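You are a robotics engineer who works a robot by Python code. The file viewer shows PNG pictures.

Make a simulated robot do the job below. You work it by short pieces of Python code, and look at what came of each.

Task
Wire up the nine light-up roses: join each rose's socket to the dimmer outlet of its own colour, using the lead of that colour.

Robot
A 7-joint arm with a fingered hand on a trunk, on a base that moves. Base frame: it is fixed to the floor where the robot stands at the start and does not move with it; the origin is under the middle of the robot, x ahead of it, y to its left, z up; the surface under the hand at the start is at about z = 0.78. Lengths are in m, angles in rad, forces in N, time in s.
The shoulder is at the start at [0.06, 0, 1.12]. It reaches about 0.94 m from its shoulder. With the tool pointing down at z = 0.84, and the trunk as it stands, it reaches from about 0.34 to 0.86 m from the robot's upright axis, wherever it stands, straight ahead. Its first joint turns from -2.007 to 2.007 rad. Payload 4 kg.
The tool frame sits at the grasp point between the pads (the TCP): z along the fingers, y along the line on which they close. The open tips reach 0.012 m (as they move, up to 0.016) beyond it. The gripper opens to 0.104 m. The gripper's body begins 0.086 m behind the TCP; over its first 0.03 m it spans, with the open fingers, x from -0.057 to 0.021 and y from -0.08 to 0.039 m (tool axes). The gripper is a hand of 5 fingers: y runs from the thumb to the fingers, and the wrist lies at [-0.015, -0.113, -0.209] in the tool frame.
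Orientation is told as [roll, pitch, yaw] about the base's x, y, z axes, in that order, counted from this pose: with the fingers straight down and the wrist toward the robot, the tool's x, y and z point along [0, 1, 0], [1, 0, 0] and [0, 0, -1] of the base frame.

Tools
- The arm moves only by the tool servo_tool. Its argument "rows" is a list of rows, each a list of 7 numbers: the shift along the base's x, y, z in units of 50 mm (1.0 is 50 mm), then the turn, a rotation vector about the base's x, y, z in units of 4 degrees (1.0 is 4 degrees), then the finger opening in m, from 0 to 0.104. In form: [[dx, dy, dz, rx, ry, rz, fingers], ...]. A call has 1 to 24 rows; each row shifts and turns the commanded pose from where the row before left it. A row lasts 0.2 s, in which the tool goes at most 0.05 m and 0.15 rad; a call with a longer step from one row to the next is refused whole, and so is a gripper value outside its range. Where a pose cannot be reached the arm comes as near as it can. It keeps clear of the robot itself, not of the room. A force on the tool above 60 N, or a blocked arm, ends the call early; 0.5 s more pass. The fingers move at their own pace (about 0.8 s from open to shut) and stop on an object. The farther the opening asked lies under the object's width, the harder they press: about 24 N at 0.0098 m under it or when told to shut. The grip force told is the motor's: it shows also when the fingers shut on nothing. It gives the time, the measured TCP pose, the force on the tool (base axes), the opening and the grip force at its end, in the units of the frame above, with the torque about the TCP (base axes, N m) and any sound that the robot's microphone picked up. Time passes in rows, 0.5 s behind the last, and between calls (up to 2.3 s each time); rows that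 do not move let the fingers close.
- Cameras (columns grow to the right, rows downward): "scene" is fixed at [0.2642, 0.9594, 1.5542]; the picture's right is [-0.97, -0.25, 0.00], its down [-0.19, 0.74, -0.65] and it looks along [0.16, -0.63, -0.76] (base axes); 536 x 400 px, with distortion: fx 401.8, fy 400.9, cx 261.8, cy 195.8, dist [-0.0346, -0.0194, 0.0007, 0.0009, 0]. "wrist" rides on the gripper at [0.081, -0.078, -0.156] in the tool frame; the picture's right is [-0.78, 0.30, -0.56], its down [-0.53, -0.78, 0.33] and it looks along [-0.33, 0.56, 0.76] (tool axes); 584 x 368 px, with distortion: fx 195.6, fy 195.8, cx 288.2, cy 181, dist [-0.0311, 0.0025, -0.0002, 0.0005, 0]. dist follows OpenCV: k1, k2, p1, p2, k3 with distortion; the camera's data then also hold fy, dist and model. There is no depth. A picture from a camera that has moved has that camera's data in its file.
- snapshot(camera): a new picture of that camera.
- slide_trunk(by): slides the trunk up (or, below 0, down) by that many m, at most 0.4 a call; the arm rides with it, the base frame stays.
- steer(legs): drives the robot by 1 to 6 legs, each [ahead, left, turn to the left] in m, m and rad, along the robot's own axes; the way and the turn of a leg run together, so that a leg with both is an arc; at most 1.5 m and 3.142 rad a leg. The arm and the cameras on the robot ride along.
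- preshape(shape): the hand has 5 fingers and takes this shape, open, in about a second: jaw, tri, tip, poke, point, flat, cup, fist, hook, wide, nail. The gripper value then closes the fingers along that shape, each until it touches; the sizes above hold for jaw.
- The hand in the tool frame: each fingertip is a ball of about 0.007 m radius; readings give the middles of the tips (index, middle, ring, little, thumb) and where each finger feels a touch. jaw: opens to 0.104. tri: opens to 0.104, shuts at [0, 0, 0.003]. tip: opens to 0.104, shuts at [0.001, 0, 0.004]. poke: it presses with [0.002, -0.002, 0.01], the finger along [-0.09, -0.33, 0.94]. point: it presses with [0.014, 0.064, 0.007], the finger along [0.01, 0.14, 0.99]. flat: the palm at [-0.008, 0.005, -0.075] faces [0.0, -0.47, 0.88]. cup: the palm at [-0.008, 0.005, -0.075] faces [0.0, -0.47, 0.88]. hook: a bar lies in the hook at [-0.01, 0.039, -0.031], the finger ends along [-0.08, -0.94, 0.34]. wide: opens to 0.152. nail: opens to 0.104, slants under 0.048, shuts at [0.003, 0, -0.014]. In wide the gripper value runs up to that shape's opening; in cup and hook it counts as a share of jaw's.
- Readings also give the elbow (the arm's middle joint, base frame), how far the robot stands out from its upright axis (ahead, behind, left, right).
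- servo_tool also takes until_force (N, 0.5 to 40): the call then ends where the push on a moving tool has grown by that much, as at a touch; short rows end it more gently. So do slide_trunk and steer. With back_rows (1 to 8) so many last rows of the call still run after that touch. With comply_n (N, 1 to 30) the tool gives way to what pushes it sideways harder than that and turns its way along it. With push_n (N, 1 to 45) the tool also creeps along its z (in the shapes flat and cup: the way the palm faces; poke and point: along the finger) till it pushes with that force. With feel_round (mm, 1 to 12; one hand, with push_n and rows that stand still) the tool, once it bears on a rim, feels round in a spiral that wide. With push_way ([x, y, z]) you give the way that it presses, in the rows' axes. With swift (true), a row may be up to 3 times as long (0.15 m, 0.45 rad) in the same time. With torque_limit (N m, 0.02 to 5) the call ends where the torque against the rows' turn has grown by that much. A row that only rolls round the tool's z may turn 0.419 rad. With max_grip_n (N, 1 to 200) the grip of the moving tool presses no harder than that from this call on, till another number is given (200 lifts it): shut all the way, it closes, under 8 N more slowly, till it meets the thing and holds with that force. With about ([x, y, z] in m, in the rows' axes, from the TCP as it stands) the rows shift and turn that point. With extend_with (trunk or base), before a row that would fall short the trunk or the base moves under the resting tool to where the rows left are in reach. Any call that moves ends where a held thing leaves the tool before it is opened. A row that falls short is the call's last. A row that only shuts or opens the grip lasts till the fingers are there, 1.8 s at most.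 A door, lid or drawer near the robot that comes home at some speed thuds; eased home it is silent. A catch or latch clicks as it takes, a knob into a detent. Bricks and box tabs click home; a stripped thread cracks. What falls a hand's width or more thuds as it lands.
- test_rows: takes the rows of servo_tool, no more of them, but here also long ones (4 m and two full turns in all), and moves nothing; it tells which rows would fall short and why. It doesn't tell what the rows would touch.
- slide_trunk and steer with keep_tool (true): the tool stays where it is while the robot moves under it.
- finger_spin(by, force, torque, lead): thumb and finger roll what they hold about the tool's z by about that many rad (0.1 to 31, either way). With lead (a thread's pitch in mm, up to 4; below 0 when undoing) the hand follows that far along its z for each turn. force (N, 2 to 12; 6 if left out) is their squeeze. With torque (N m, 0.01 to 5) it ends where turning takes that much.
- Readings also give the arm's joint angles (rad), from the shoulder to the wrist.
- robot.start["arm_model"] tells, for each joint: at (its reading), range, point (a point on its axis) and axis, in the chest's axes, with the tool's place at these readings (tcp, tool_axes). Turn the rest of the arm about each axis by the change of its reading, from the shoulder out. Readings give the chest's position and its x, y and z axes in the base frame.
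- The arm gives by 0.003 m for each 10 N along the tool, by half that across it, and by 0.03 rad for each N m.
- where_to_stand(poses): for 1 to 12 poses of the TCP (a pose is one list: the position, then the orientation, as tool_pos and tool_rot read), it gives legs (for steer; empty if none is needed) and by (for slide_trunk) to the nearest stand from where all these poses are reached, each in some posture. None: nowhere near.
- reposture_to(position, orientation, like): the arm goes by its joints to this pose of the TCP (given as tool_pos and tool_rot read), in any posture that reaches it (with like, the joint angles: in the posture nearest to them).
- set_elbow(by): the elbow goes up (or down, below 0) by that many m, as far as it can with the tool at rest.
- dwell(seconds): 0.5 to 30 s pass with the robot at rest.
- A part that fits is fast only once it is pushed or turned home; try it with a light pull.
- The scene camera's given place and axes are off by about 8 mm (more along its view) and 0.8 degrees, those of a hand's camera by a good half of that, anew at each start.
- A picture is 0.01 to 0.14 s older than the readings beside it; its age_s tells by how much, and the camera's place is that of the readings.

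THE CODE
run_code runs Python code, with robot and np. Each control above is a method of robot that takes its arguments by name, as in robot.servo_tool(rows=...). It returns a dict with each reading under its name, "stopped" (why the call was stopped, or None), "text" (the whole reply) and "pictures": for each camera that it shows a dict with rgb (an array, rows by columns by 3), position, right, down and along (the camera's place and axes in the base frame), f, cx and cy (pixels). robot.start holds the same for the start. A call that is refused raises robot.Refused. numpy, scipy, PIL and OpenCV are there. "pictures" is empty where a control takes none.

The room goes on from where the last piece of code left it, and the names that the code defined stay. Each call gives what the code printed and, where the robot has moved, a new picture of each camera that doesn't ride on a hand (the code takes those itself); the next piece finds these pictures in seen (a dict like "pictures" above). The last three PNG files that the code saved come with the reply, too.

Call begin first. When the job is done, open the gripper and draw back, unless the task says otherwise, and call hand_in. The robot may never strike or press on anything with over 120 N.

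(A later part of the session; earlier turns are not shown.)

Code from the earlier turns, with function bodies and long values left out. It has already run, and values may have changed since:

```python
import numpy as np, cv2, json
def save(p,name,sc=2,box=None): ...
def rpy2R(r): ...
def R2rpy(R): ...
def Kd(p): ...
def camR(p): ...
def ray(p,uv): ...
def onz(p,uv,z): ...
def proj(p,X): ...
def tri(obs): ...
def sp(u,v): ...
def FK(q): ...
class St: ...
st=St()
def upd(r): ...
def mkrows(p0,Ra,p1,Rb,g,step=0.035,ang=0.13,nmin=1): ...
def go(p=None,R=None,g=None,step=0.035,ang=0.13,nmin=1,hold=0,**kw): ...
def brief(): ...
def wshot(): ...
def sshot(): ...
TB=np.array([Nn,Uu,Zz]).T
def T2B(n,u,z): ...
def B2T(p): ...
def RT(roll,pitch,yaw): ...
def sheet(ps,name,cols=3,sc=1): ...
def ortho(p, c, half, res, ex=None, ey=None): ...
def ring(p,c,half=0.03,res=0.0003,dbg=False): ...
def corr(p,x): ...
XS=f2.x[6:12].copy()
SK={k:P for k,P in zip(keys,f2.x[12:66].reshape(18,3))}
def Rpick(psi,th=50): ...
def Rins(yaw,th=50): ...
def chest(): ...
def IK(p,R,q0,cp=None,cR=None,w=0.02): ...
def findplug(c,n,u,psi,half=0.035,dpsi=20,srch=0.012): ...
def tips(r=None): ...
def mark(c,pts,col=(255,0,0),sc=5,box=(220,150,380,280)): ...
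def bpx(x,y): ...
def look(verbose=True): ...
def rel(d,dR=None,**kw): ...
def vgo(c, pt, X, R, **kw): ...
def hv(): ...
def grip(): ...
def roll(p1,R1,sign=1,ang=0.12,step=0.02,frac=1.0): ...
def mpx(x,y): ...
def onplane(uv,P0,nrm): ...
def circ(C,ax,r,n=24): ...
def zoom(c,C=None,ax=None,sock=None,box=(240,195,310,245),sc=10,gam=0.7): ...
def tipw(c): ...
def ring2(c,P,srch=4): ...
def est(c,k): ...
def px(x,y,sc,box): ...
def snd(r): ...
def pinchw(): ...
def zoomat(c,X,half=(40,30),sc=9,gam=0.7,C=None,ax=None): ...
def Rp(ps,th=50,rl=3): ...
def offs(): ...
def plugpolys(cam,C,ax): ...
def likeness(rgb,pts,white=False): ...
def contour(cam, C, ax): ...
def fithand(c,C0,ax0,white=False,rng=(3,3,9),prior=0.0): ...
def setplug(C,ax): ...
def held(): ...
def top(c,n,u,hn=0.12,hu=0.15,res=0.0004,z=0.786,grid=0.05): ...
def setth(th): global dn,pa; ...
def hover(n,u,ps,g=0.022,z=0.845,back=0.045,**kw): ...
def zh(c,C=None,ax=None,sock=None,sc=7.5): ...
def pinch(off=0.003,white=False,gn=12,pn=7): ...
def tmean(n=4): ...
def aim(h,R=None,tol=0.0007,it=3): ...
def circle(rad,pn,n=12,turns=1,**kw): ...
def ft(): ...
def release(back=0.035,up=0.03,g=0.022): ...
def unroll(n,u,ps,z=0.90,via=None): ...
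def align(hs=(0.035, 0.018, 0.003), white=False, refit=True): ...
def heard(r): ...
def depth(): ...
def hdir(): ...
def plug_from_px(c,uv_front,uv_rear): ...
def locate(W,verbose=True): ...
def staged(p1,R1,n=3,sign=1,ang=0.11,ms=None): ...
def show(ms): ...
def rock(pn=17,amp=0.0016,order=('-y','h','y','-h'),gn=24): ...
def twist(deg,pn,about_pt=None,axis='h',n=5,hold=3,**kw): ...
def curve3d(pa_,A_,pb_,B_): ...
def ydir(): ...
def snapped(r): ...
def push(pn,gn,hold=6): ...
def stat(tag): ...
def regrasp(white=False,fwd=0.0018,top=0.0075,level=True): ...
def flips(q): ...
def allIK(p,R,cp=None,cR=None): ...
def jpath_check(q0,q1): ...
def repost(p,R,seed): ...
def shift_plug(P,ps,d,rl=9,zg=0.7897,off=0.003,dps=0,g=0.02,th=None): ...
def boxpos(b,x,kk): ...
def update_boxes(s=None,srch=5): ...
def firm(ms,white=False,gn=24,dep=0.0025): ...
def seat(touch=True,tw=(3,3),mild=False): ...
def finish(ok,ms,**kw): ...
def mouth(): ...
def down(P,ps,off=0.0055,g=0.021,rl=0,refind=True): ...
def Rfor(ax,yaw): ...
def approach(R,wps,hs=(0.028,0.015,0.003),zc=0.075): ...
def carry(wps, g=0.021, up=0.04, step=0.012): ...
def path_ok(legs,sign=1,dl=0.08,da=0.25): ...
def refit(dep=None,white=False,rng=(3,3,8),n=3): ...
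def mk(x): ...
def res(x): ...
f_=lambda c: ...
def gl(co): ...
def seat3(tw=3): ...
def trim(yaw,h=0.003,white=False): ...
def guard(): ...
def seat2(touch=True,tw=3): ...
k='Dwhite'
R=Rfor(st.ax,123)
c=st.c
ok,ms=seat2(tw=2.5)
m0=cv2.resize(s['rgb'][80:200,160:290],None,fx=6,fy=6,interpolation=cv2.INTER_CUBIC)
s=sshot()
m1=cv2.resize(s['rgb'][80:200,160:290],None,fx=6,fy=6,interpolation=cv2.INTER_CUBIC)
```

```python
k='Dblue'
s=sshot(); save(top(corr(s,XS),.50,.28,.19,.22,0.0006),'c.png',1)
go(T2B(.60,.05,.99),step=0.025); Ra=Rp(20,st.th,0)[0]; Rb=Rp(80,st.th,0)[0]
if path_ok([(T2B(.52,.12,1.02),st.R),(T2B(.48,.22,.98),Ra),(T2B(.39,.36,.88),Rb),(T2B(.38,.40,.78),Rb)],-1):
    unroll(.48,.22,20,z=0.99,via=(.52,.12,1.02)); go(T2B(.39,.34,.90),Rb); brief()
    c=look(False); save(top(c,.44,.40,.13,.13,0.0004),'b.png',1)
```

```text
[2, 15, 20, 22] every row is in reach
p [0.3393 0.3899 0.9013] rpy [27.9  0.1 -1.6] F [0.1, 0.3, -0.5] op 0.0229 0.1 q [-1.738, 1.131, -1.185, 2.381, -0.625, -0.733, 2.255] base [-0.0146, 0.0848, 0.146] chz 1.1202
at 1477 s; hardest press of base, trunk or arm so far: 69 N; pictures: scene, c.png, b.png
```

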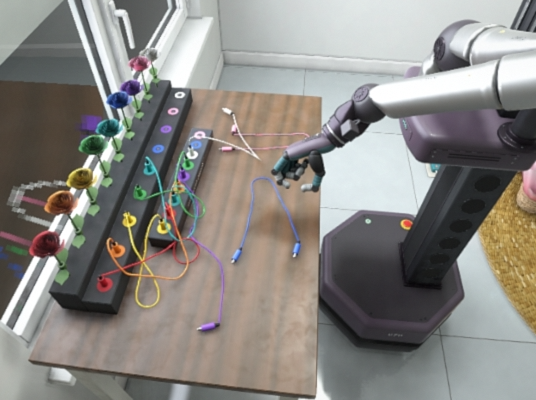

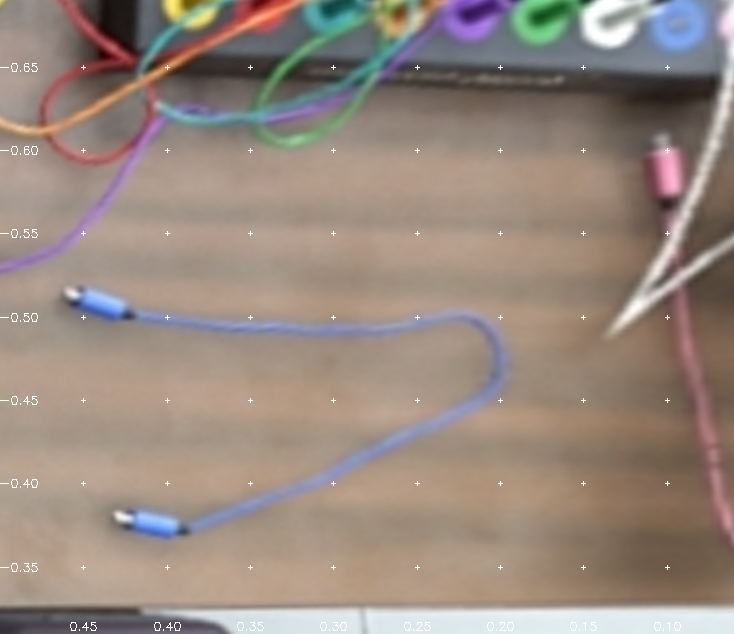

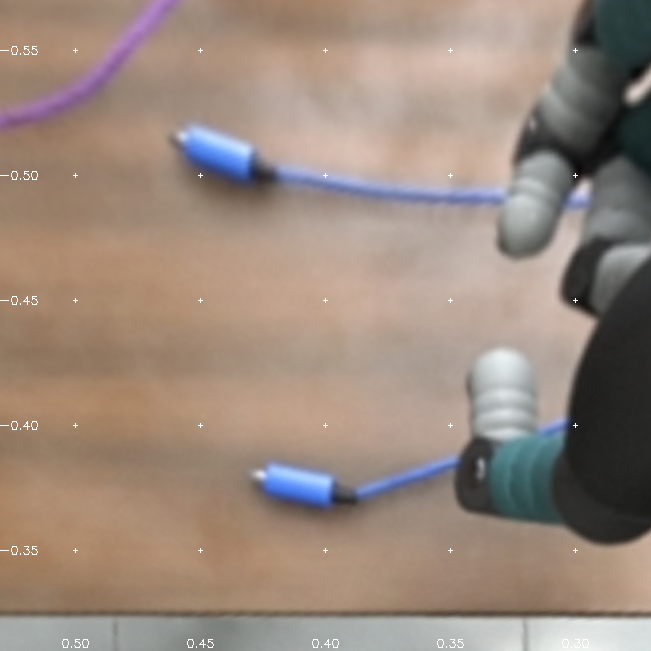

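```python
P,ps,im=hover(.376,.411,78); down(P,ps); ms=pinch(0.0055); firm(ms); sheet(ms,'a.png',4,0.75)
R=Rfor(st.ax,124); Ra=Rp(10,st.th,0)[0]
ok=held() and path_ok([(T2B(.40,.37,.86),st.R),(T2B(.52,.22,.96),Ra),(T2B(.58,.10,.97),R),(T2B(.65,.10,.93),R),(SK[k]-R@st.tip-[0,0,.015],R)],1)
if ok:
    go(T2B(.40,.37,.86),step=0.02); go(T2B(.52,.22,.96),Ra,step=0.02); brief(); print(staged(T2B(.58,.10,.97),R,sign=1)); brief(); print(offs()); c=look(False)
    s=sshot(); save(s['rgb'][90:290,130:330],'b.png',4); save(zh(c,st.C,st.ax,sc=10),'c.png',1)
```

```text
plug [0.374  0.4092 0.786 ] 78.0 2812
refind [2.  0.5 0. ] 4.0 2953
STOPPED: stopped in row 8: the force on the tool changed by as much as was asked; the commanded pose now lies on the row's line, as far along as the tool got
down [ 1.3 -5.2  2.6] [None, None, None, None, [-0.0028, -0.0213, -0.0067]]
op 0.0065 ff 12.1 tips [0.0043, 0.0085, -0.0143] [0.0028, -0.0133, -0.0159] touch [[0.0031, 0.0054, -0.0115], None, None, None, [0.0025, -0.0092, -0.0111]] F [-0.08, 0.42, 5.85] t 1488.5
z 0.7868
fit [-1.25 -0.92 -3.19] 0.62 C [  6.4  -1.9 -11.8] ax [ 0.882 -0.056  0.469]
op 0.0057 ff 5.5 tips [0.0042, 0.0092, -0.0125] [0.0031, -0.0135, -0.0148] touch [[0.0026, 0.0044, -0.0129], None, None, None, [0.0032, -0.0072, -0.0139]] F [0.3, 0.4, -0.1] t 1490.1
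[0.4 0.7]
fit [ 0.08 -0.73 -0.41] 0.57 C [  6.4  -2.7 -11.8] ax [ 0.881 -0.063  0.469]
op 0.0052 ff 10.8 tips [0.0044, 0.0079, -0.0144] [0.0031, -0.0135, -0.0148] touch [[0.0033, 0.0036, -0.0136], None, None, None, [0.0024, -0.0081, -0.0141]] F [-0.24, 0.06, -0.02] t 1491.4
fit [-0.23  0.63  1.59] 0.56 C [  5.4  -2.  -10.4] ax [ 0.882 -0.035  0.469]
[1.2 0.9]
[2, 7, 19, 21, 23] every row is in reach
p [0.4847 0.2933 0.9598] rpy [ 27.9   0.1 -71.7] F [-1.0, 0.3, 0.8] op 0.0052 10.3 q [-1.326, 0.815, -0.944, 1.92, -0.279, 0.567, 2.4] base [-0.0146, 0.0848, 0.146] chz 1.1206
0.0055 11.0 [2.  1.4] | 0.0054 11.0 [2.4 1.4] | 0.0054 11.1 [2.5 1.7] | 
True
p [0.5626 0.1831 0.9706] rpy [-64.6  -1.9 132.4] F [1.1, 0.1, 0.3] op 0.0054 11.1 q [0.183, 0.873, -0.293, 1.655, 1.431, 1.545, 2.484] base [-0.0146, 0.0848, 0.146] chz 1.1195
[2.5 1.7]
at 1504 s; hardest press of base, trunk or arm so far: 69 N; pictures: scene, a.png, b.png, c.png
```

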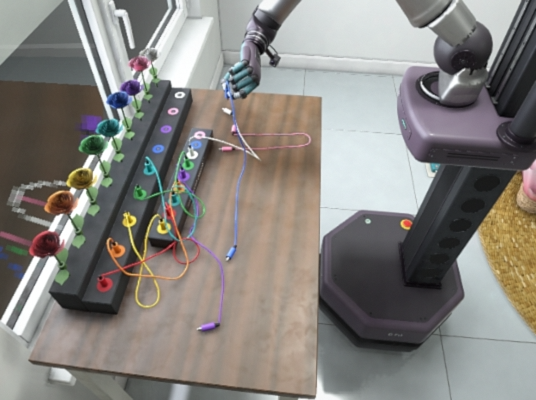

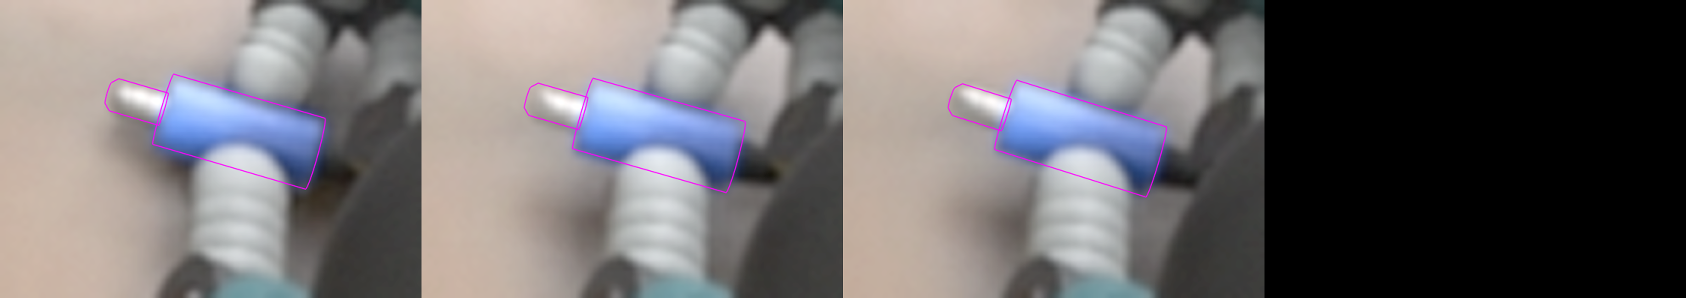

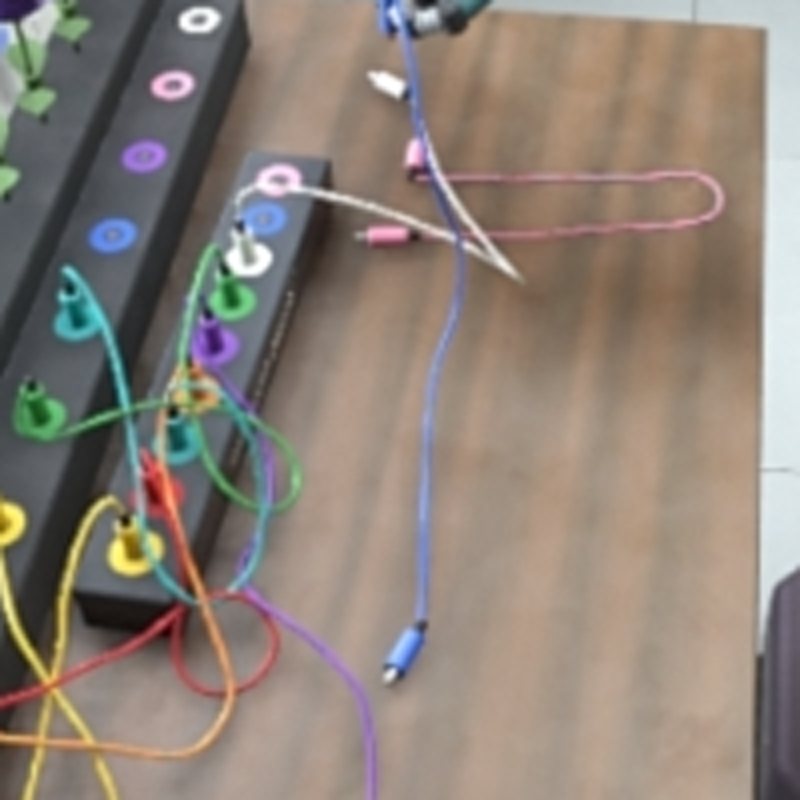

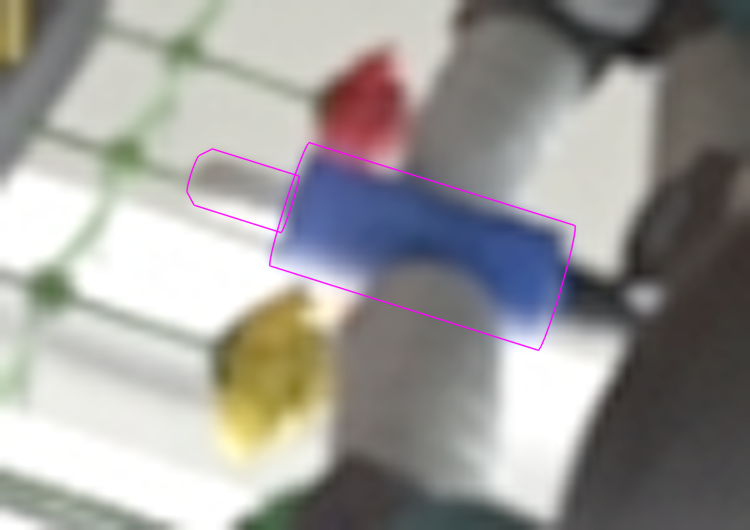

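```python
ok=approach(R,[(.65,.085,.93),(.658,.085,.89)],zc=0.045); c=st.c; save(zh(c,st.C,st.ax,k,sc=10),'a.png',1); save(c['rgb'],'b.png',1.5); print(offs(),st.r['opening'])
```

```text
F(nuz) [ 0.3  0.3 -0.4] T [-0.   -0.02  0.01]
p [0.646  0.2305 0.8836] rpy [-64.6  -2.  132. ] F [-0.8, 0.5, 0.0] op 0.0046 11.0 q [0.138, 1.185, -0.222, 1.292, 1.536, 1.44, 2.567] base [-0.0146, 0.0848, 0.146] chz 1.1218
est [-1.4  1.3 42.7] filt [-1.4  1.3 42.7] rings 4 ax [2.1 1.2]
est [-0.2 -0.4 29. ] filt [-0.1 -0.2 28.7] rings 4 ax [2.  1.3]
est [-0.3  1.7 15.4] filt [-0.6  0.7 15.2] rings 1 ax [2.1 1.3]
est [0.2 0.4 3. ] filt [ 0.2 -0.   2.9] rings 1 ax [2.1 1.3]
F(nuz) [-0.5  0.6  0.1] T [ 0.01 -0.01 -0.01] cam [ 0.5663 -0.0286  0.8367]
[1.5 3.5] 0.0043
at 1515 s; hardest press of base, trunk or arm so far: 69 N; pictures: scene, a.png, b.png
```

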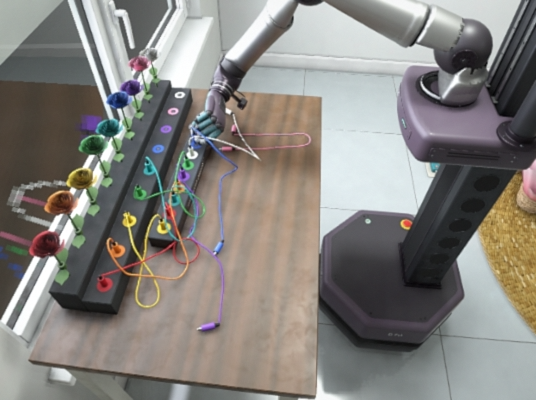

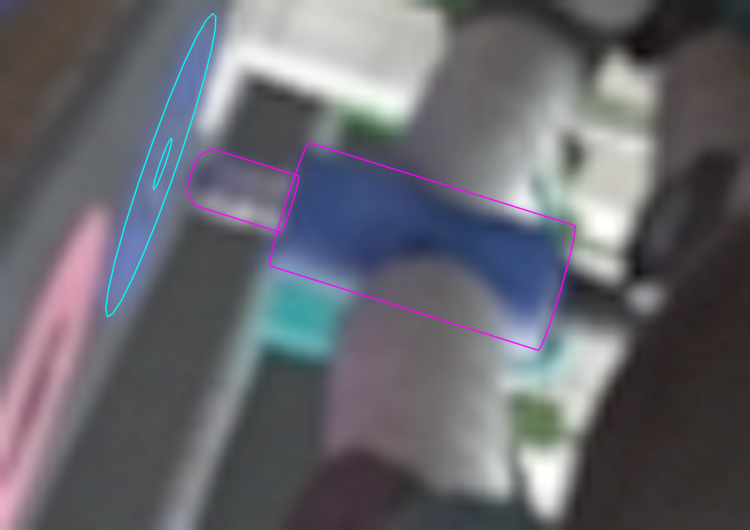

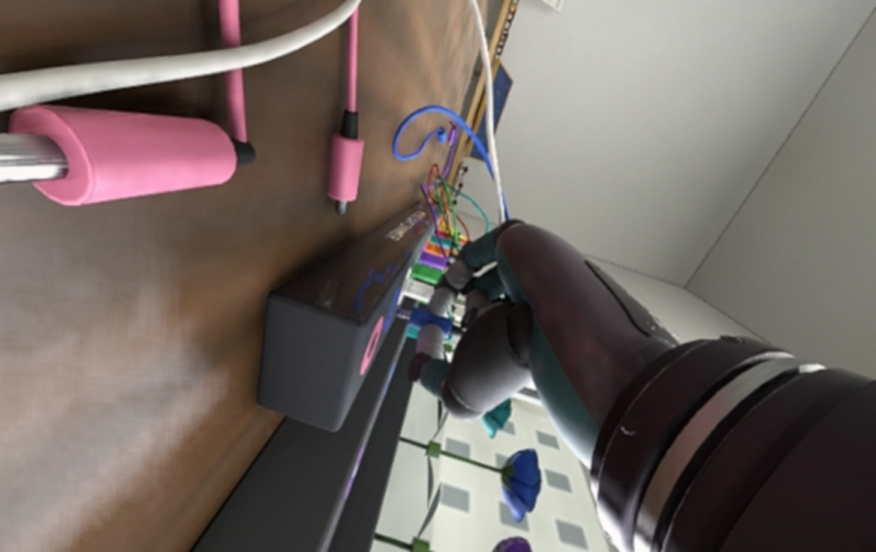

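```python
ok,ms=seat2(tw=2.5); finish(ok,ms,up=0.025,back=0.045)
```

```text
STOPPED: stopped in row 8: the force on the tool changed by as much as was asked; the commanded pose now lies on the row's line, as far along as the tool got
touch d -1.9 Fh -0.6 Fy 1.5 Fz 0.6 [3.4 2.4] eh -1.8 0.0036 17.8 []
4 -4.5 F(nuz) [ 0.3 -0.5  3.2] T [-0.04  0.05  0.  ] 0.0036 21.7 []
8 -5.1 F(nuz) [ 0.3 -0.5  6.8] T [-0.04  0.08  0.  ] 0.004 21.6 []
13 -6.3 F(nuz) [ 0.4  0.1 11.1] T [-0.1   0.08 -0.04] 0.004 21.6 []
17 -6.9 F(nuz) [ 0.2 -0.2 15.6] T [-0.1   0.13  0.  ] 0.0042 24.2 []
twist 2.5 -10.0 F(nuz) [-0.9 -0.4 16.3] T [-0.12  0.11  0.  ] 0.0046 [] camz 0.817
end d -10.0 Fh 1.0 Fy 0.2 Fz 16.3 [3.1 3.4] eh -2.2 0.0046 24.3 []
no snap
at 1528 s; hardest press of base, trunk or arm so far: 69 N; pictures: scene, a.png
```

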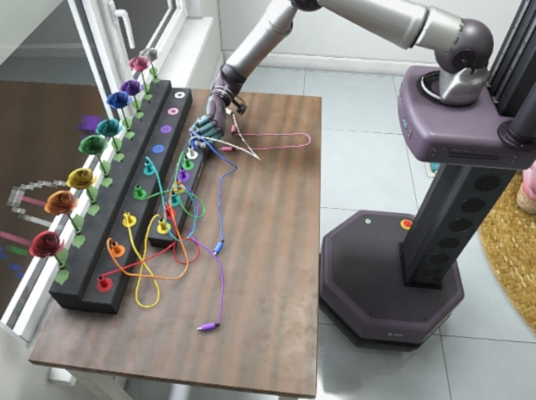

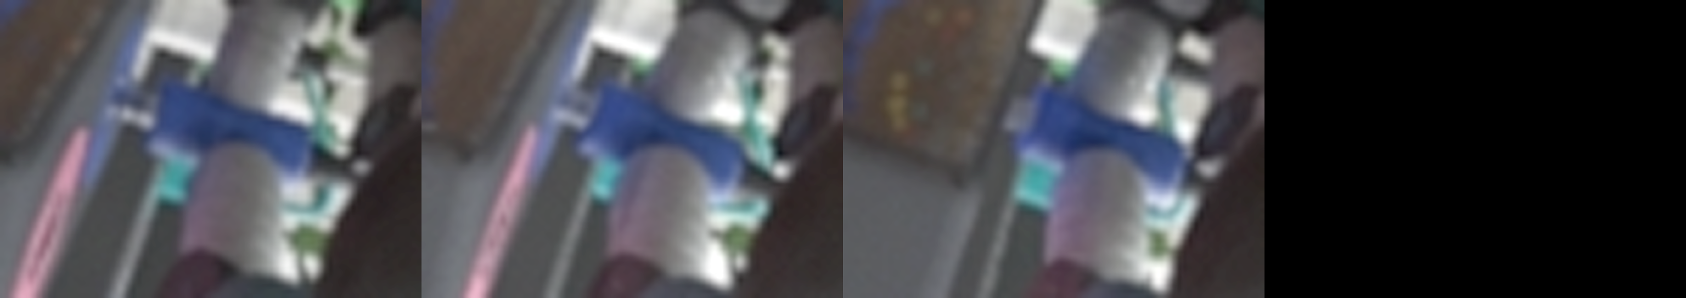

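```python
def nudge(v,pn=17):
    guard(); r=rel(v,nmin=3,hold=3,push_n=pn,push_way=[0,0,-1]); stat('nudge'); return snapped(r)
ms=[]; ok=nudge(0.0016*hdir()); ms.append(zh(wshot()))
if not ok and held(): ok=nudge(0.001*hdir()-0.001*ydir()); ms.append(zh(wshot()))
if ok: push(16,24)
finish(ok,ms,up=0.025,back=0.045)
```

```text
nudge d -12.9 Fh -0.9 Fy 0.4 Fz 10.3 [2.8 2.3] eh -1.1 0.0039 23.4 ['heard: snap']
16 -13.2 F(nuz) [-0.5 -0.7 15.8] T [-0.07  0.12 -0.03] 0.0039 24.2 []
SNAP
rel F(nuz) [ 0.5 -0.2  0.9] T [-0.03 -0.01 -0.02] None
F(nuz) [0.1 0.3 0.7] T [-0.02  0.    0.  ]
at 1537 s; hardest press of base, trunk or arm so far: 69 N; pictures: scene, a.png
```

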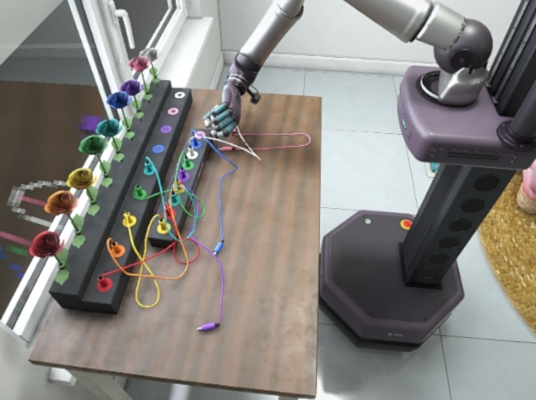

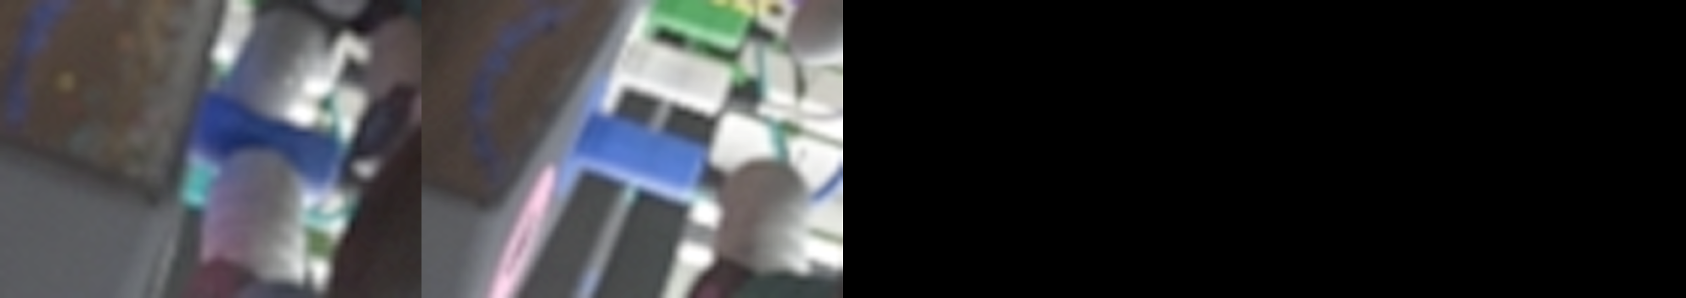

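```python
def seat2(touch=True,tw=2.5):
    guard(); ms=[]
    if touch:
        r=rel([0,0,-0.010],step=0.001,until_force=2.5); go(nmin=2); stat('touch'); ms.append(zh(wshot()))
    ok=False
    seq=[lambda:push(4,22,5),lambda:push(8,22),lambda:push(13,22),lambda:push(17,24,4),lambda:nudge(0.0016*hdir()),lambda:twist(tw,18,mouth(),axis='y',n=8)]
    for i,fn in enumerate(seq):
        if not held(): print('LOST'); break
        guard()
        if fn(): ok=True; break
        if st.r.get('stopped'): break
        if i==1:
            ms.append(zh(wshot()))
            if depth()>-1.5: print('not entering'); break
    if ok and not st.r.get('stopped'): push(16,24)
    stat('end'); ms.append(zh(wshot())); return ok,ms
rel(TB@np.array([-0.005,-0.05,0.005]),step=0.01); go(T2B(.60,.04,1.0),step=0.025); s=sshot(); save(s['rgb'][90:350,110:330],'c.png',3.5)
k='Rblue'; Ra=Rp(20,st.th,0)[0]; Rb=Rp(50,st.th,0)[0]
if path_ok([(T2B(.52,.12,1.03),st.R),(T2B(.48,.22,1.0),Ra),(T2B(.48,.36,.90),Rb),(T2B(.55,.43,.78),Rb)],-1):
    unroll(.48,.22,20,z=1.0,via=(.52,.12,1.03)); go(T2B(.48,.36,.89),Rb,hold=1); brief()
    c=look(False); save(top(c,.54,.42,.12,.17,0.0004),'b.png',1)
```

```text
[2, 15, 18, 20] every row is in reach
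p [0.4232 0.4238 0.8908] rpy [ 28.    0.2 -31.7] F [-0.4, 1.1, 0.5] op 0.0219 0.0 q [-1.515, 0.97, -0.897, 2.025, -0.808, 0.014, 2.709] base [-0.0146, 0.0848, 0.146] chz 1.1212
at 1549 s; hardest press of base, trunk or arm so far: 69 N; pictures: scene, c.png, b.png
```

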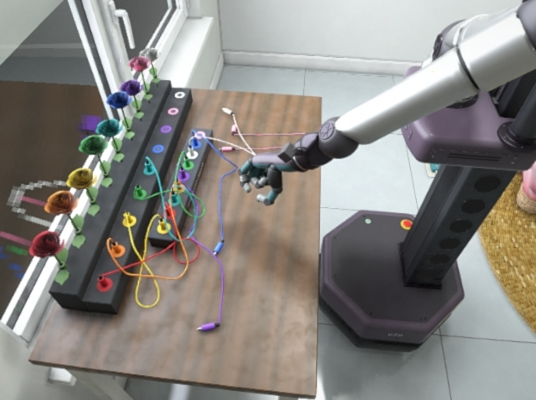

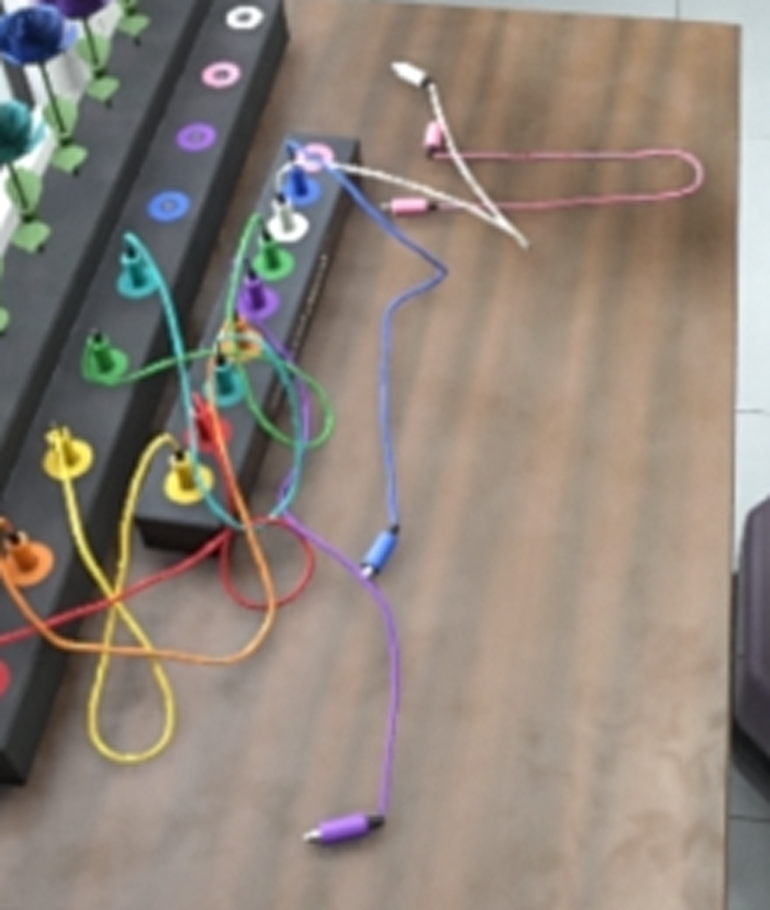

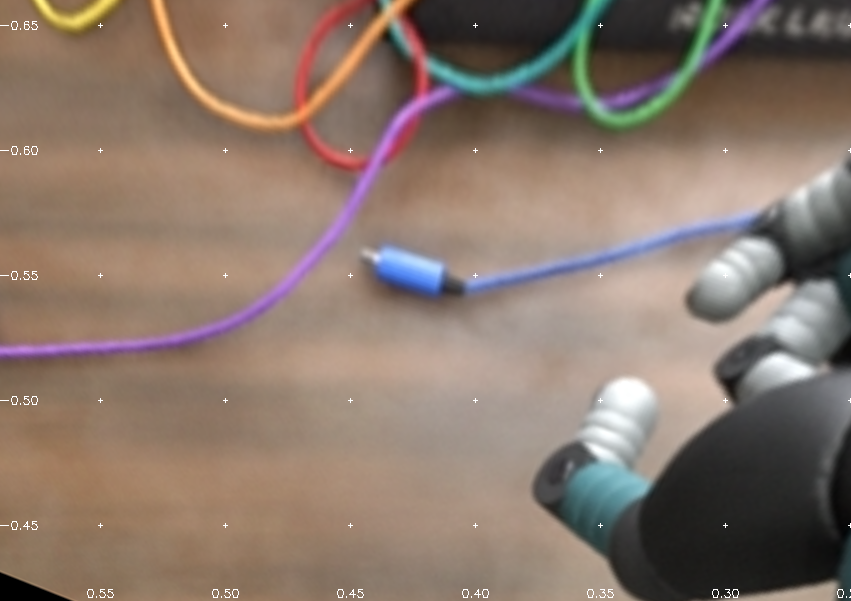

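```python
P,ps,im=hover(.551,.4265,71); down(P,ps); ms=pinch(0.0055); firm(ms); sheet(ms,'a.png',4,0.75)
R=Rfor(st.ax,102); Ra=Rp(10,st.th,0)[0]
ok=held() and path_ok([(T2B(.52,.39,.86),st.R),(T2B(.52,.30,.95),Ra),(T2B(.58,.24,.98),R),(T2B(.74,.18,.97),R),(SK[k]-R@st.tip-[0,0,.015],R)],1)
if ok:
    go(T2B(.52,.39,.86),step=0.02); go(T2B(.52,.30,.95),Ra,step=0.02); brief(); print(staged(T2B(.58,.25,.98),R,sign=1)); go(T2B(.70,.21,.98),step=0.015); go(SK[k]+[0,0,.10]-R@st.tip,R,step=0.012,hold=1); brief(); print(offs()); c=look(False)
    s=sshot(); save(s['rgb'][70:270,100:300],'b.png',4); save(c['rgb'],'c.png',2)
```

```text
plug [0.552  0.4268 0.786 ] 72.0 2931
refind [ 1.  -0.7  0. ] 4.0 2987
STOPPED: stopped in row 8: the force on the tool changed by as much as was asked; the commanded pose now lies on the row's line, as far along as the tool got
down [-2.  -6.   2.1] [None, None, None, None, [-0.0014, -0.0209, -0.0083]]
op 0.0066 ff 12.5 tips [0.0054, 0.0087, -0.0147] [0.0028, -0.0131, -0.0159] touch [[0.0048, 0.0054, -0.0117], None, None, None, [0.0039, -0.0095, -0.0122]] F [0.04, -0.19, 5.66] t 1559.6
z 0.7876
fit [ 0.99 -0.39 -3.05] 0.62 C [  8.   -1.4 -10. ] ax [ 0.882 -0.053  0.469]
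op 0.0052 ff 5.2 tips [0.0037, 0.0092, -0.0133] [0.0022, -0.0123, -0.015] touch [[0.0034, 0.0044, -0.0129], None, None, None, [0.0018, -0.007, -0.0141]] F [-0.2, 0.8, -0.8] t 1561.0
[0.5 1. ]
fit [-0.34 -1.4  -1.89] 0.63 C [  7.6  -2.8 -10.2] ax [ 0.88  -0.086  0.468]
op 0.0053 ff 10.5 tips [0.0042, 0.0075, -0.0132] [0.0022, -0.0123, -0.015] touch [[0.0034, 0.0044, -0.0121], None, None, None, [0.0023, -0.0079, -0.0133]] F [-0.08, 0.14, -0.1] t 1562.3
fit [-0.    0.43  0.06] 0.56 C [ 7.2 -2.3 -9.4] ax [ 0.88  -0.085  0.468]
[1.3 1.5]
[1, 4, 13, 15, 17] every row is in reach
p [0.4755 0.371  0.9487] rpy [ 28.2  -0.1 -72. ] F [-0.5, 0.3, -0.3] op 0.0049 10.7 q [-1.25, 0.808, -0.682, 1.738, -0.457, 0.78, 2.644] base [-0.0146, 0.0848, 0.146] chz 1.1198
0.0049 11.0 [2.3 2.2] | 0.0049 10.9 [1.8 1.1] | 0.0049 11.1 [2.  1.1] | 
True
p [0.7351 0.2759 0.953 ] rpy [-64.6  -4.9 110.4] F [-0.8, -0.3, -0.3] op 0.0049 11.1 q [0.119, 1.059, -0.028, 1.283, 1.728, 1.021, 2.758] base [-0.0146, 0.0848, 0.146] chz 1.1198
[1.6 1.5]
at 1579 s; hardest press of base, trunk or arm so far: 69 N; pictures: scene, a.png, b.png, c.png
```

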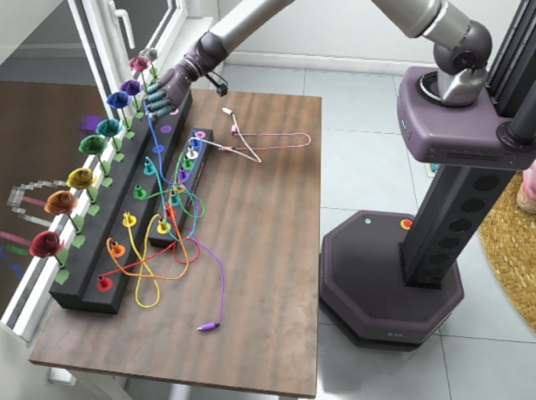

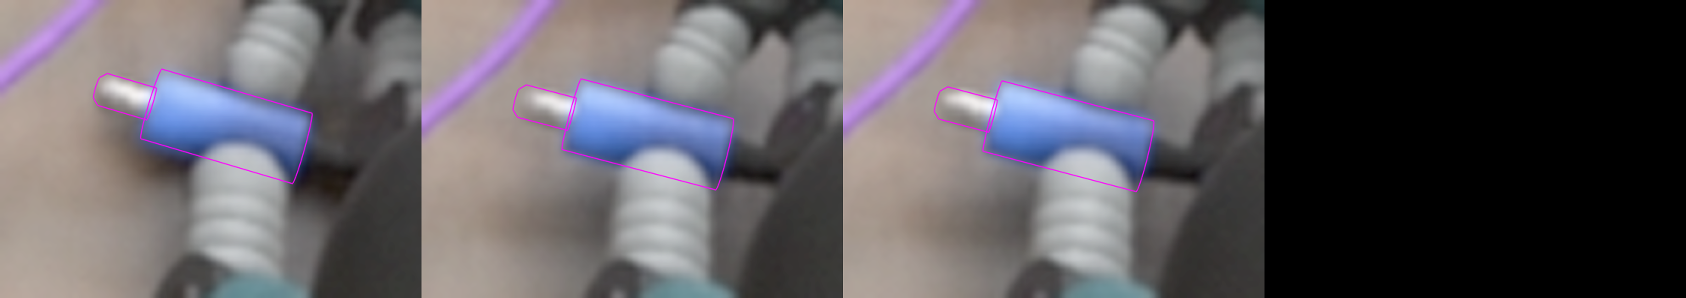

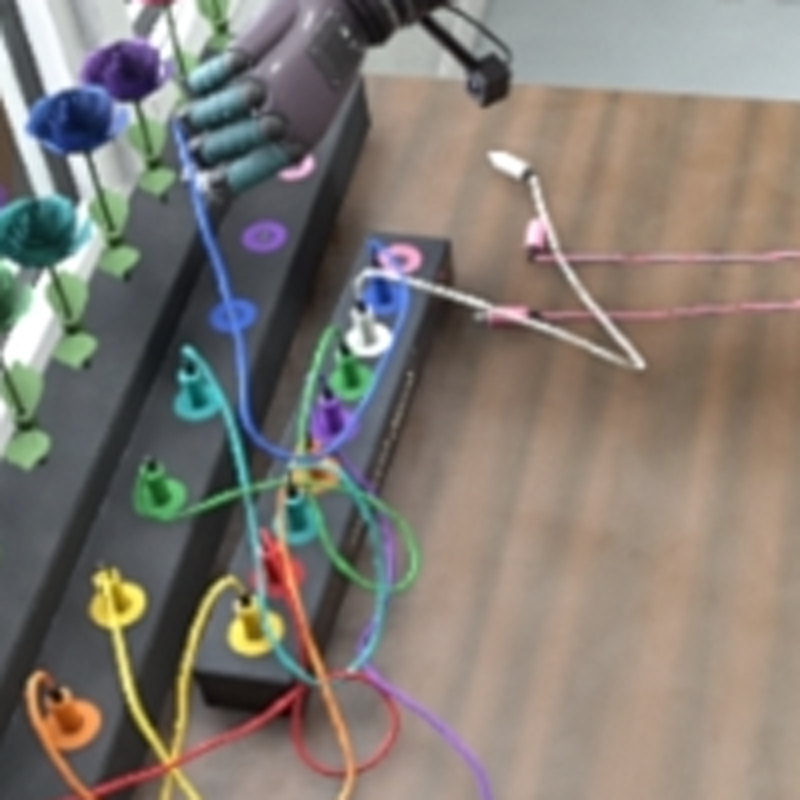

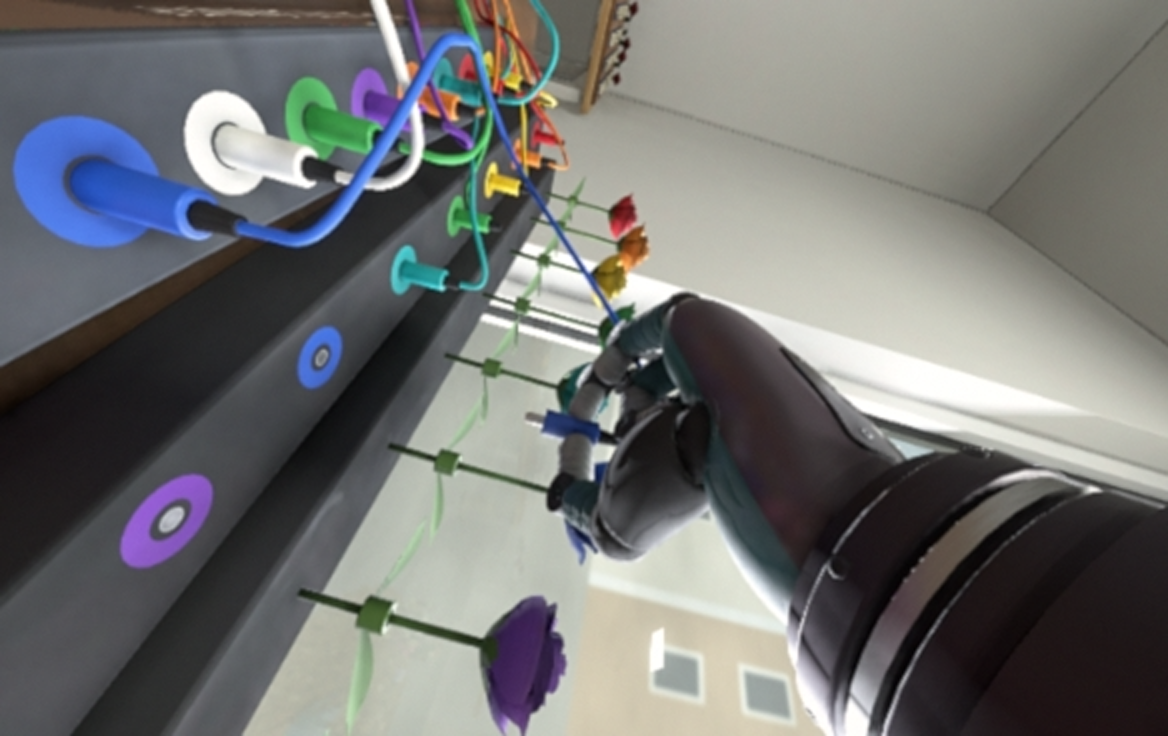

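```python
m=refit(n=1); R=Rfor(st.ax,102)
ok=approach(R,[]); c=st.c; save(zh(c,st.C,st.ax,k,sc=10),'a.png',1); save(c['rgb'],'b.png',1.5); print(offs(),st.r['opening'],st.r.get('touch'))
```

```text
fit [-0.77 -1.2   2.69] 0.7 C [ 6.5 -3.9 -9.8] ax [ 0.882 -0.038  0.469]
offs [0.7 1.9] dep 0.0025
F(nuz) [-0.   0.7  0.1] T [-0.02  0.02  0.  ]
p [0.7329 0.2798 0.8971] rpy [-64.8  -2.1 110.5] F [-0.1, 0.1, 0.2] op 0.0049 11.0 q [0.105, 1.166, -0.024, 1.253, 1.775, 0.993, 2.634] base [-0.0146, 0.0848, 0.146] chz 1.1203
est [-0.6  1.4 43.7] filt [-0.6  1.4 43.7] rings 2 ax [2.7 0.4]
est [ 0.4  1.8 26.3] filt [-0.1  1.3 26.7] rings 2 ax [2.6 0.5]
est [ 0.8 -0.1 15.4] filt [ 0.5 -0.3 15.4] rings 2 ax [2.8 0.5]
est [ 3.  -0.9  2.9] filt [ 1.6 -1.3  2.9] rings 2 ax [2.7 0.5]
est [0.9 1.6 2.1] filt [-0.3  0.9  2.5] rings 1 ax [2.8 0.5]
F(nuz) [-0.4  0.2 -0.6] T [-0.01  0.05 -0.01] cam [0.6072 0.0586 0.8455]
[2.2 1.5] 0.0049 [[0.0028, 0.0036, -0.0115], None, None, None, [0.004, -0.0087, -0.0112]]
at 1585 s; hardest press of base, trunk or arm so far: 69 N; pictures: scene, a.png, b.png
```

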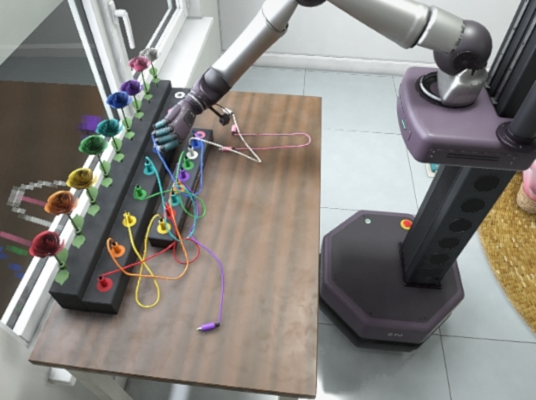

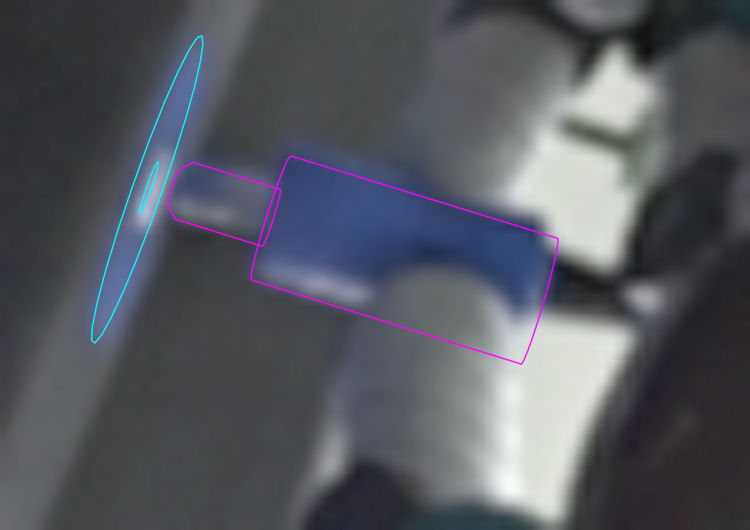

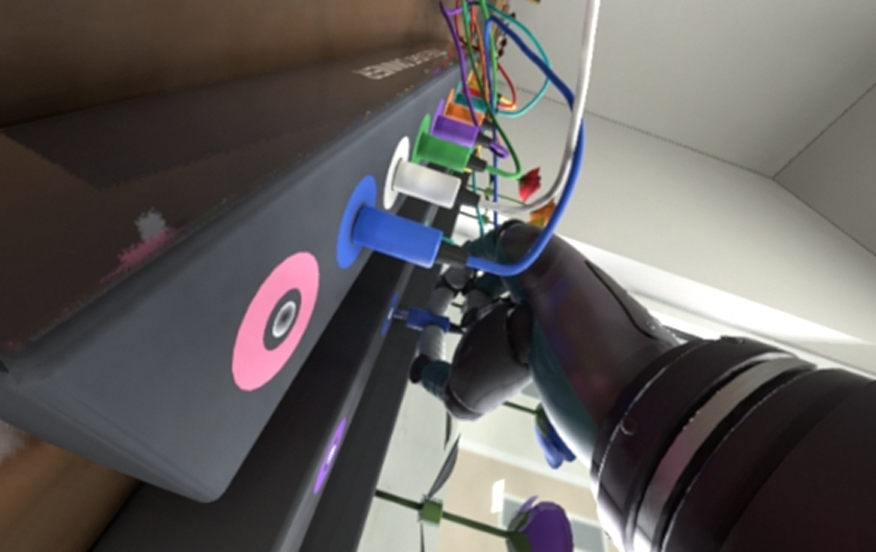

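```python
rel(-0.0012*ydir(),step=0.002); ok,ms=seat2(); finish(ok,ms,up=0.05,back=0.025)
```

```text
STOPPED: stopped in row 8: the force on the tool changed by as much as was asked; the commanded pose now lies on the row's line, as far along as the tool got
touch d -2.0 Fh -0.5 Fy -0.9 Fz 0.2 [2.5 3.4] eh 2.6 0.0044 10.8 []
4 -3.3 F(nuz) [ 0.3 -0.2  3. ] T [-0.03  0.01  0.01] 0.0032 22.4 []
8 -5.5 F(nuz) [ 0.  -0.8  6.2] T [-0.06  0.08 -0.01] 0.0034 21.9 []
13 -11.3 F(nuz) [ 0.4 -1.3  9.4] T [-0.07  0.11  0.  ] 0.0034 21.9 ['heard: snap']
16 -11.8 F(nuz) [-0.1 -1.  15.4] T [-0.01  0.18  0.  ] 0.0035 23.9 []
end d -11.8 Fh 0.4 Fy -1.0 Fz 15.4 [3.1 2. ] eh 1.0 0.0035 23.9 []
SNAP
rel F(nuz) [ 0.1 -0.3  0.6] T [-0.01  0.03  0.  ] None
F(nuz) [-0.1 -0.7  0. ] T [ 0.01 -0.07  0.  ]
at 1602 s; hardest press of base, trunk or arm so far: 69 N; pictures: scene, a.png
```

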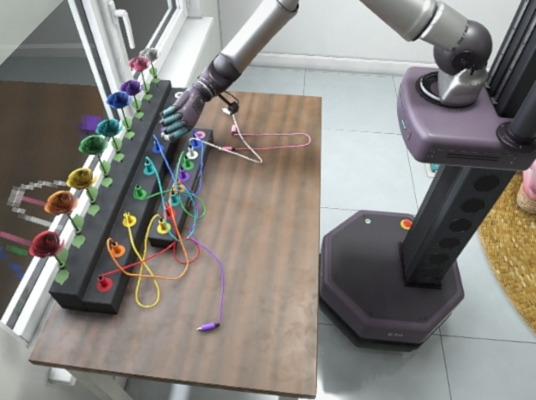

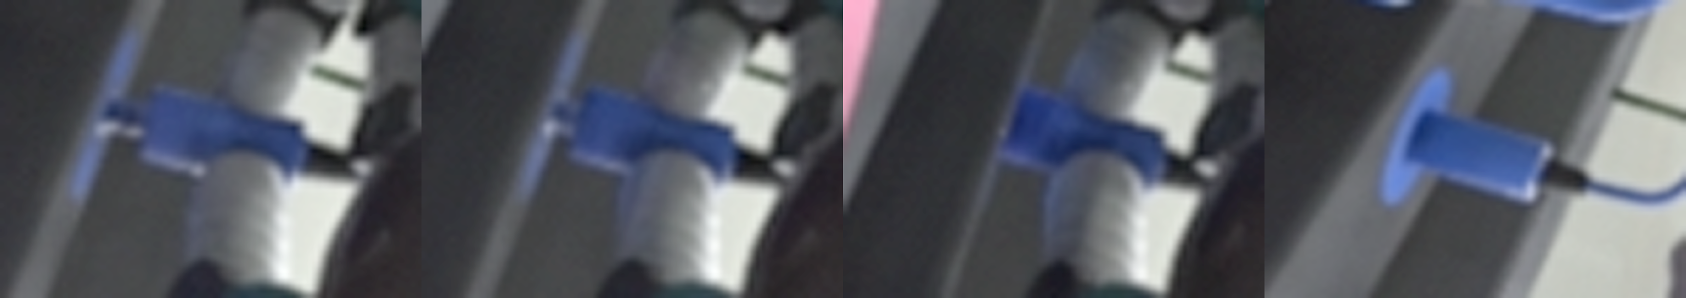

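```python
go(T2B(.69,.13,1.0),step=0.02); Ra=Rp(-20,st.th,0)[0]
if path_ok([(T2B(.58,.06,1.02),st.R),(T2B(.54,-.02,.97),Ra),(T2B(.60,-.08,.78),Rp(-30,st.th,0)[0])],-1):
    unroll(.54,-.02,-20,z=0.98,via=(.58,.06,1.02)); brief()
    P,ps,im=hover(.602,-.082,-28); save(im,'a.png',1.5); save(top(st.c,.58,-0.01,.09,.15,0.0003),'b.png',1)
s=sshot(); save(s['rgb'][70:270,100:330],'c.png',4)
```

```text
[2, 14, 17] every row is in reach
p [0.5417 0.0582 0.9676] rpy [  27.7    0.  -101.8] F [1.0, 0.7, 0.0] op 0.0227 0.0 q [-0.66, 0.714, -0.735, 1.854, -0.529, 0.682, 2.581] base [-0.0146, 0.0848, 0.146] chz 1.1189
plug [ 0.6127 -0.07    0.786 ] -8.0 1332
at 1613 s; hardest press of base, trunk or arm so far: 69 N; pictures: scene, a.png, b.png, c.png
```

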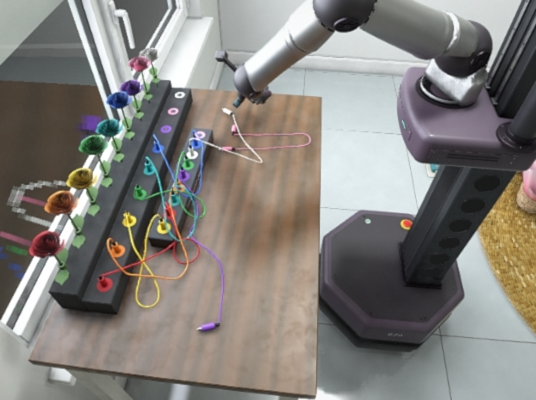

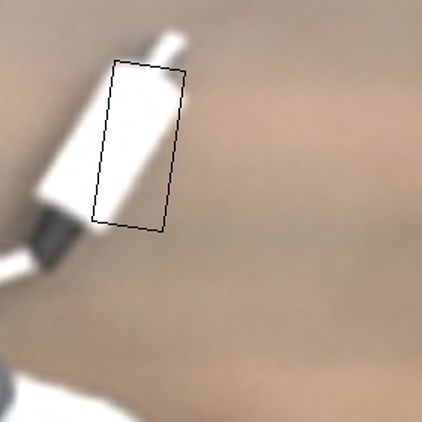

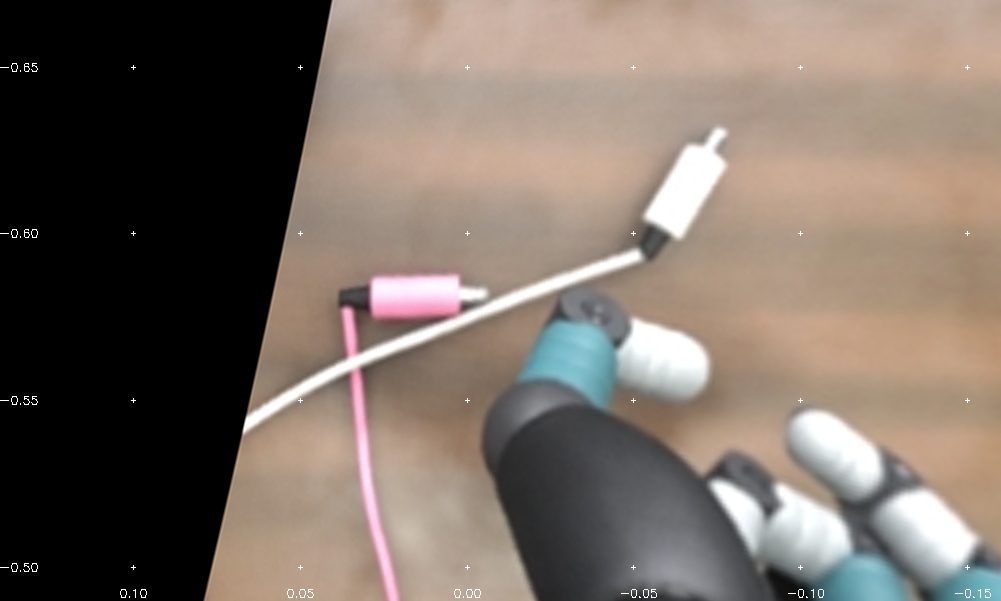

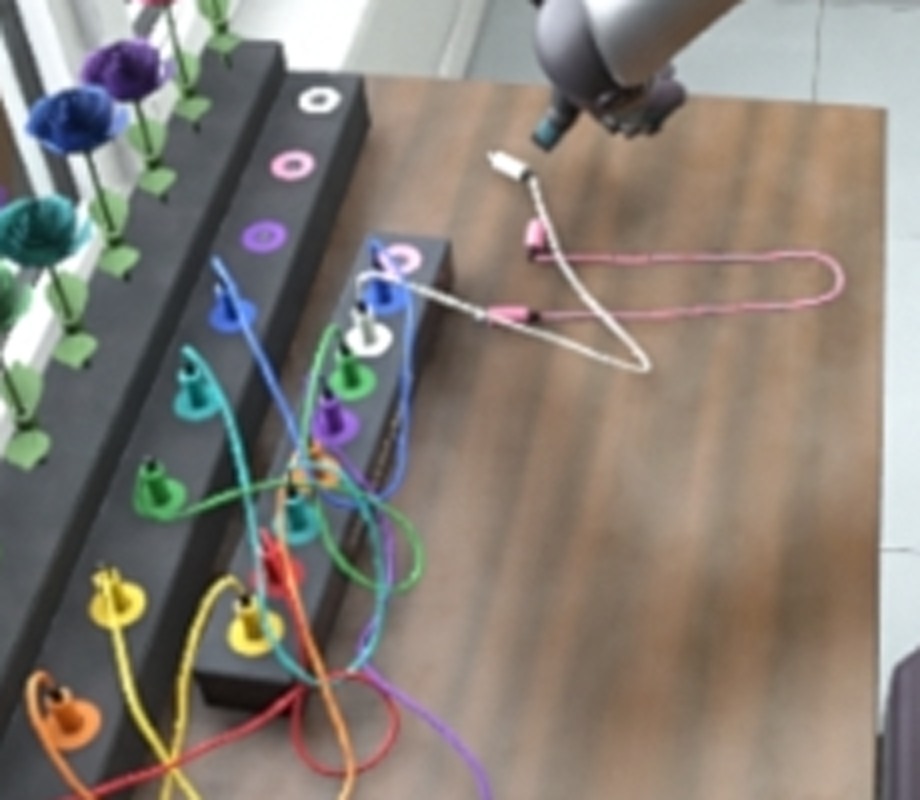

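```python
P,ps,im=hover(.6125,-.0655,-31); down(P,ps,refind=False); ms=pinch(0.0055,white=True); sheet(ms,'a.png',4,0.75)
if held(): print(carry([(.57,-.05,.86,-25),(.48,-.01,.88,-10),(.41,.10,.88,10),(.40,.24,.87,35),(.42,.37,.83,60)],step=0.018))
Ra=Rp(10,st.th,0)[0]; go(T2B(.42,.25,.93),step=0.03); go(T2B(.44,.06,.93)-Ra@st.G,Ra,hold=1); brief(); c=look(False); save(top(c,.53,0.10,.15,.2,0.0004),'b.png',1)
s=sshot(); save(s['rgb'][70:290,100:330],'c.png',4)
```

```text
plug [ 0.6132 -0.0655  0.786 ] -32.0 3225
STOPPED: stopped in row 6: the force on the tool changed by as much as was asked; the commanded pose now lies on the row's line, as far along as the tool got
down [-4.   3.5  2.5] None
op 0.0076 ff 12.2 tips [0.0035, 0.0095, -0.0147] [0.0032, -0.0119, -0.0156] touch [[0.0014, 0.007, -0.0116], None, None, None, [0.0039, -0.008, -0.0145]] F [-0.1, -0.63, 5.38] t 1623.3
z 0.7869
fit [-0.49 -1.47 -0.68] 0.7 C [  7.   -2.5 -11.4] ax [ 0.883 -0.012  0.469]
op 0.0064 ff 5.4 tips [0.0044, 0.0103, -0.0135] [0.0023, -0.013, -0.0145] touch [[0.0025, 0.0056, -0.0131], None, None, None, [0.0036, -0.0066, -0.0139]] F [0.2, 0.3, -0.7] t 1624.7
[ 1.2 -0.1]
fit [ 0.44 -0.7  -2.66] 0.7 C [  7.4  -3.2 -11.2] ax [ 0.881 -0.058  0.469]
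STOPPED: stopped in row 9: the force on the tool changed by as much as was asked; the commanded pose now lies on the row's line, as far along as the tool got
set z 0.7888
True
p [0.4311 0.1264 0.9172] rpy [ 28.    0.  -71.7] F [0.1, -0.9, -0.2] op 0.0211 0.1 q [-1.241, 0.878, -1.093, 2.37, -0.393, -0.003, 2.414] base [-0.0146, 0.0848, 0.146] chz 1.1187
at 1645 s; hardest press of base, trunk or arm so far: 69 N; pictures: scene, a.png, b.png, c.png
```

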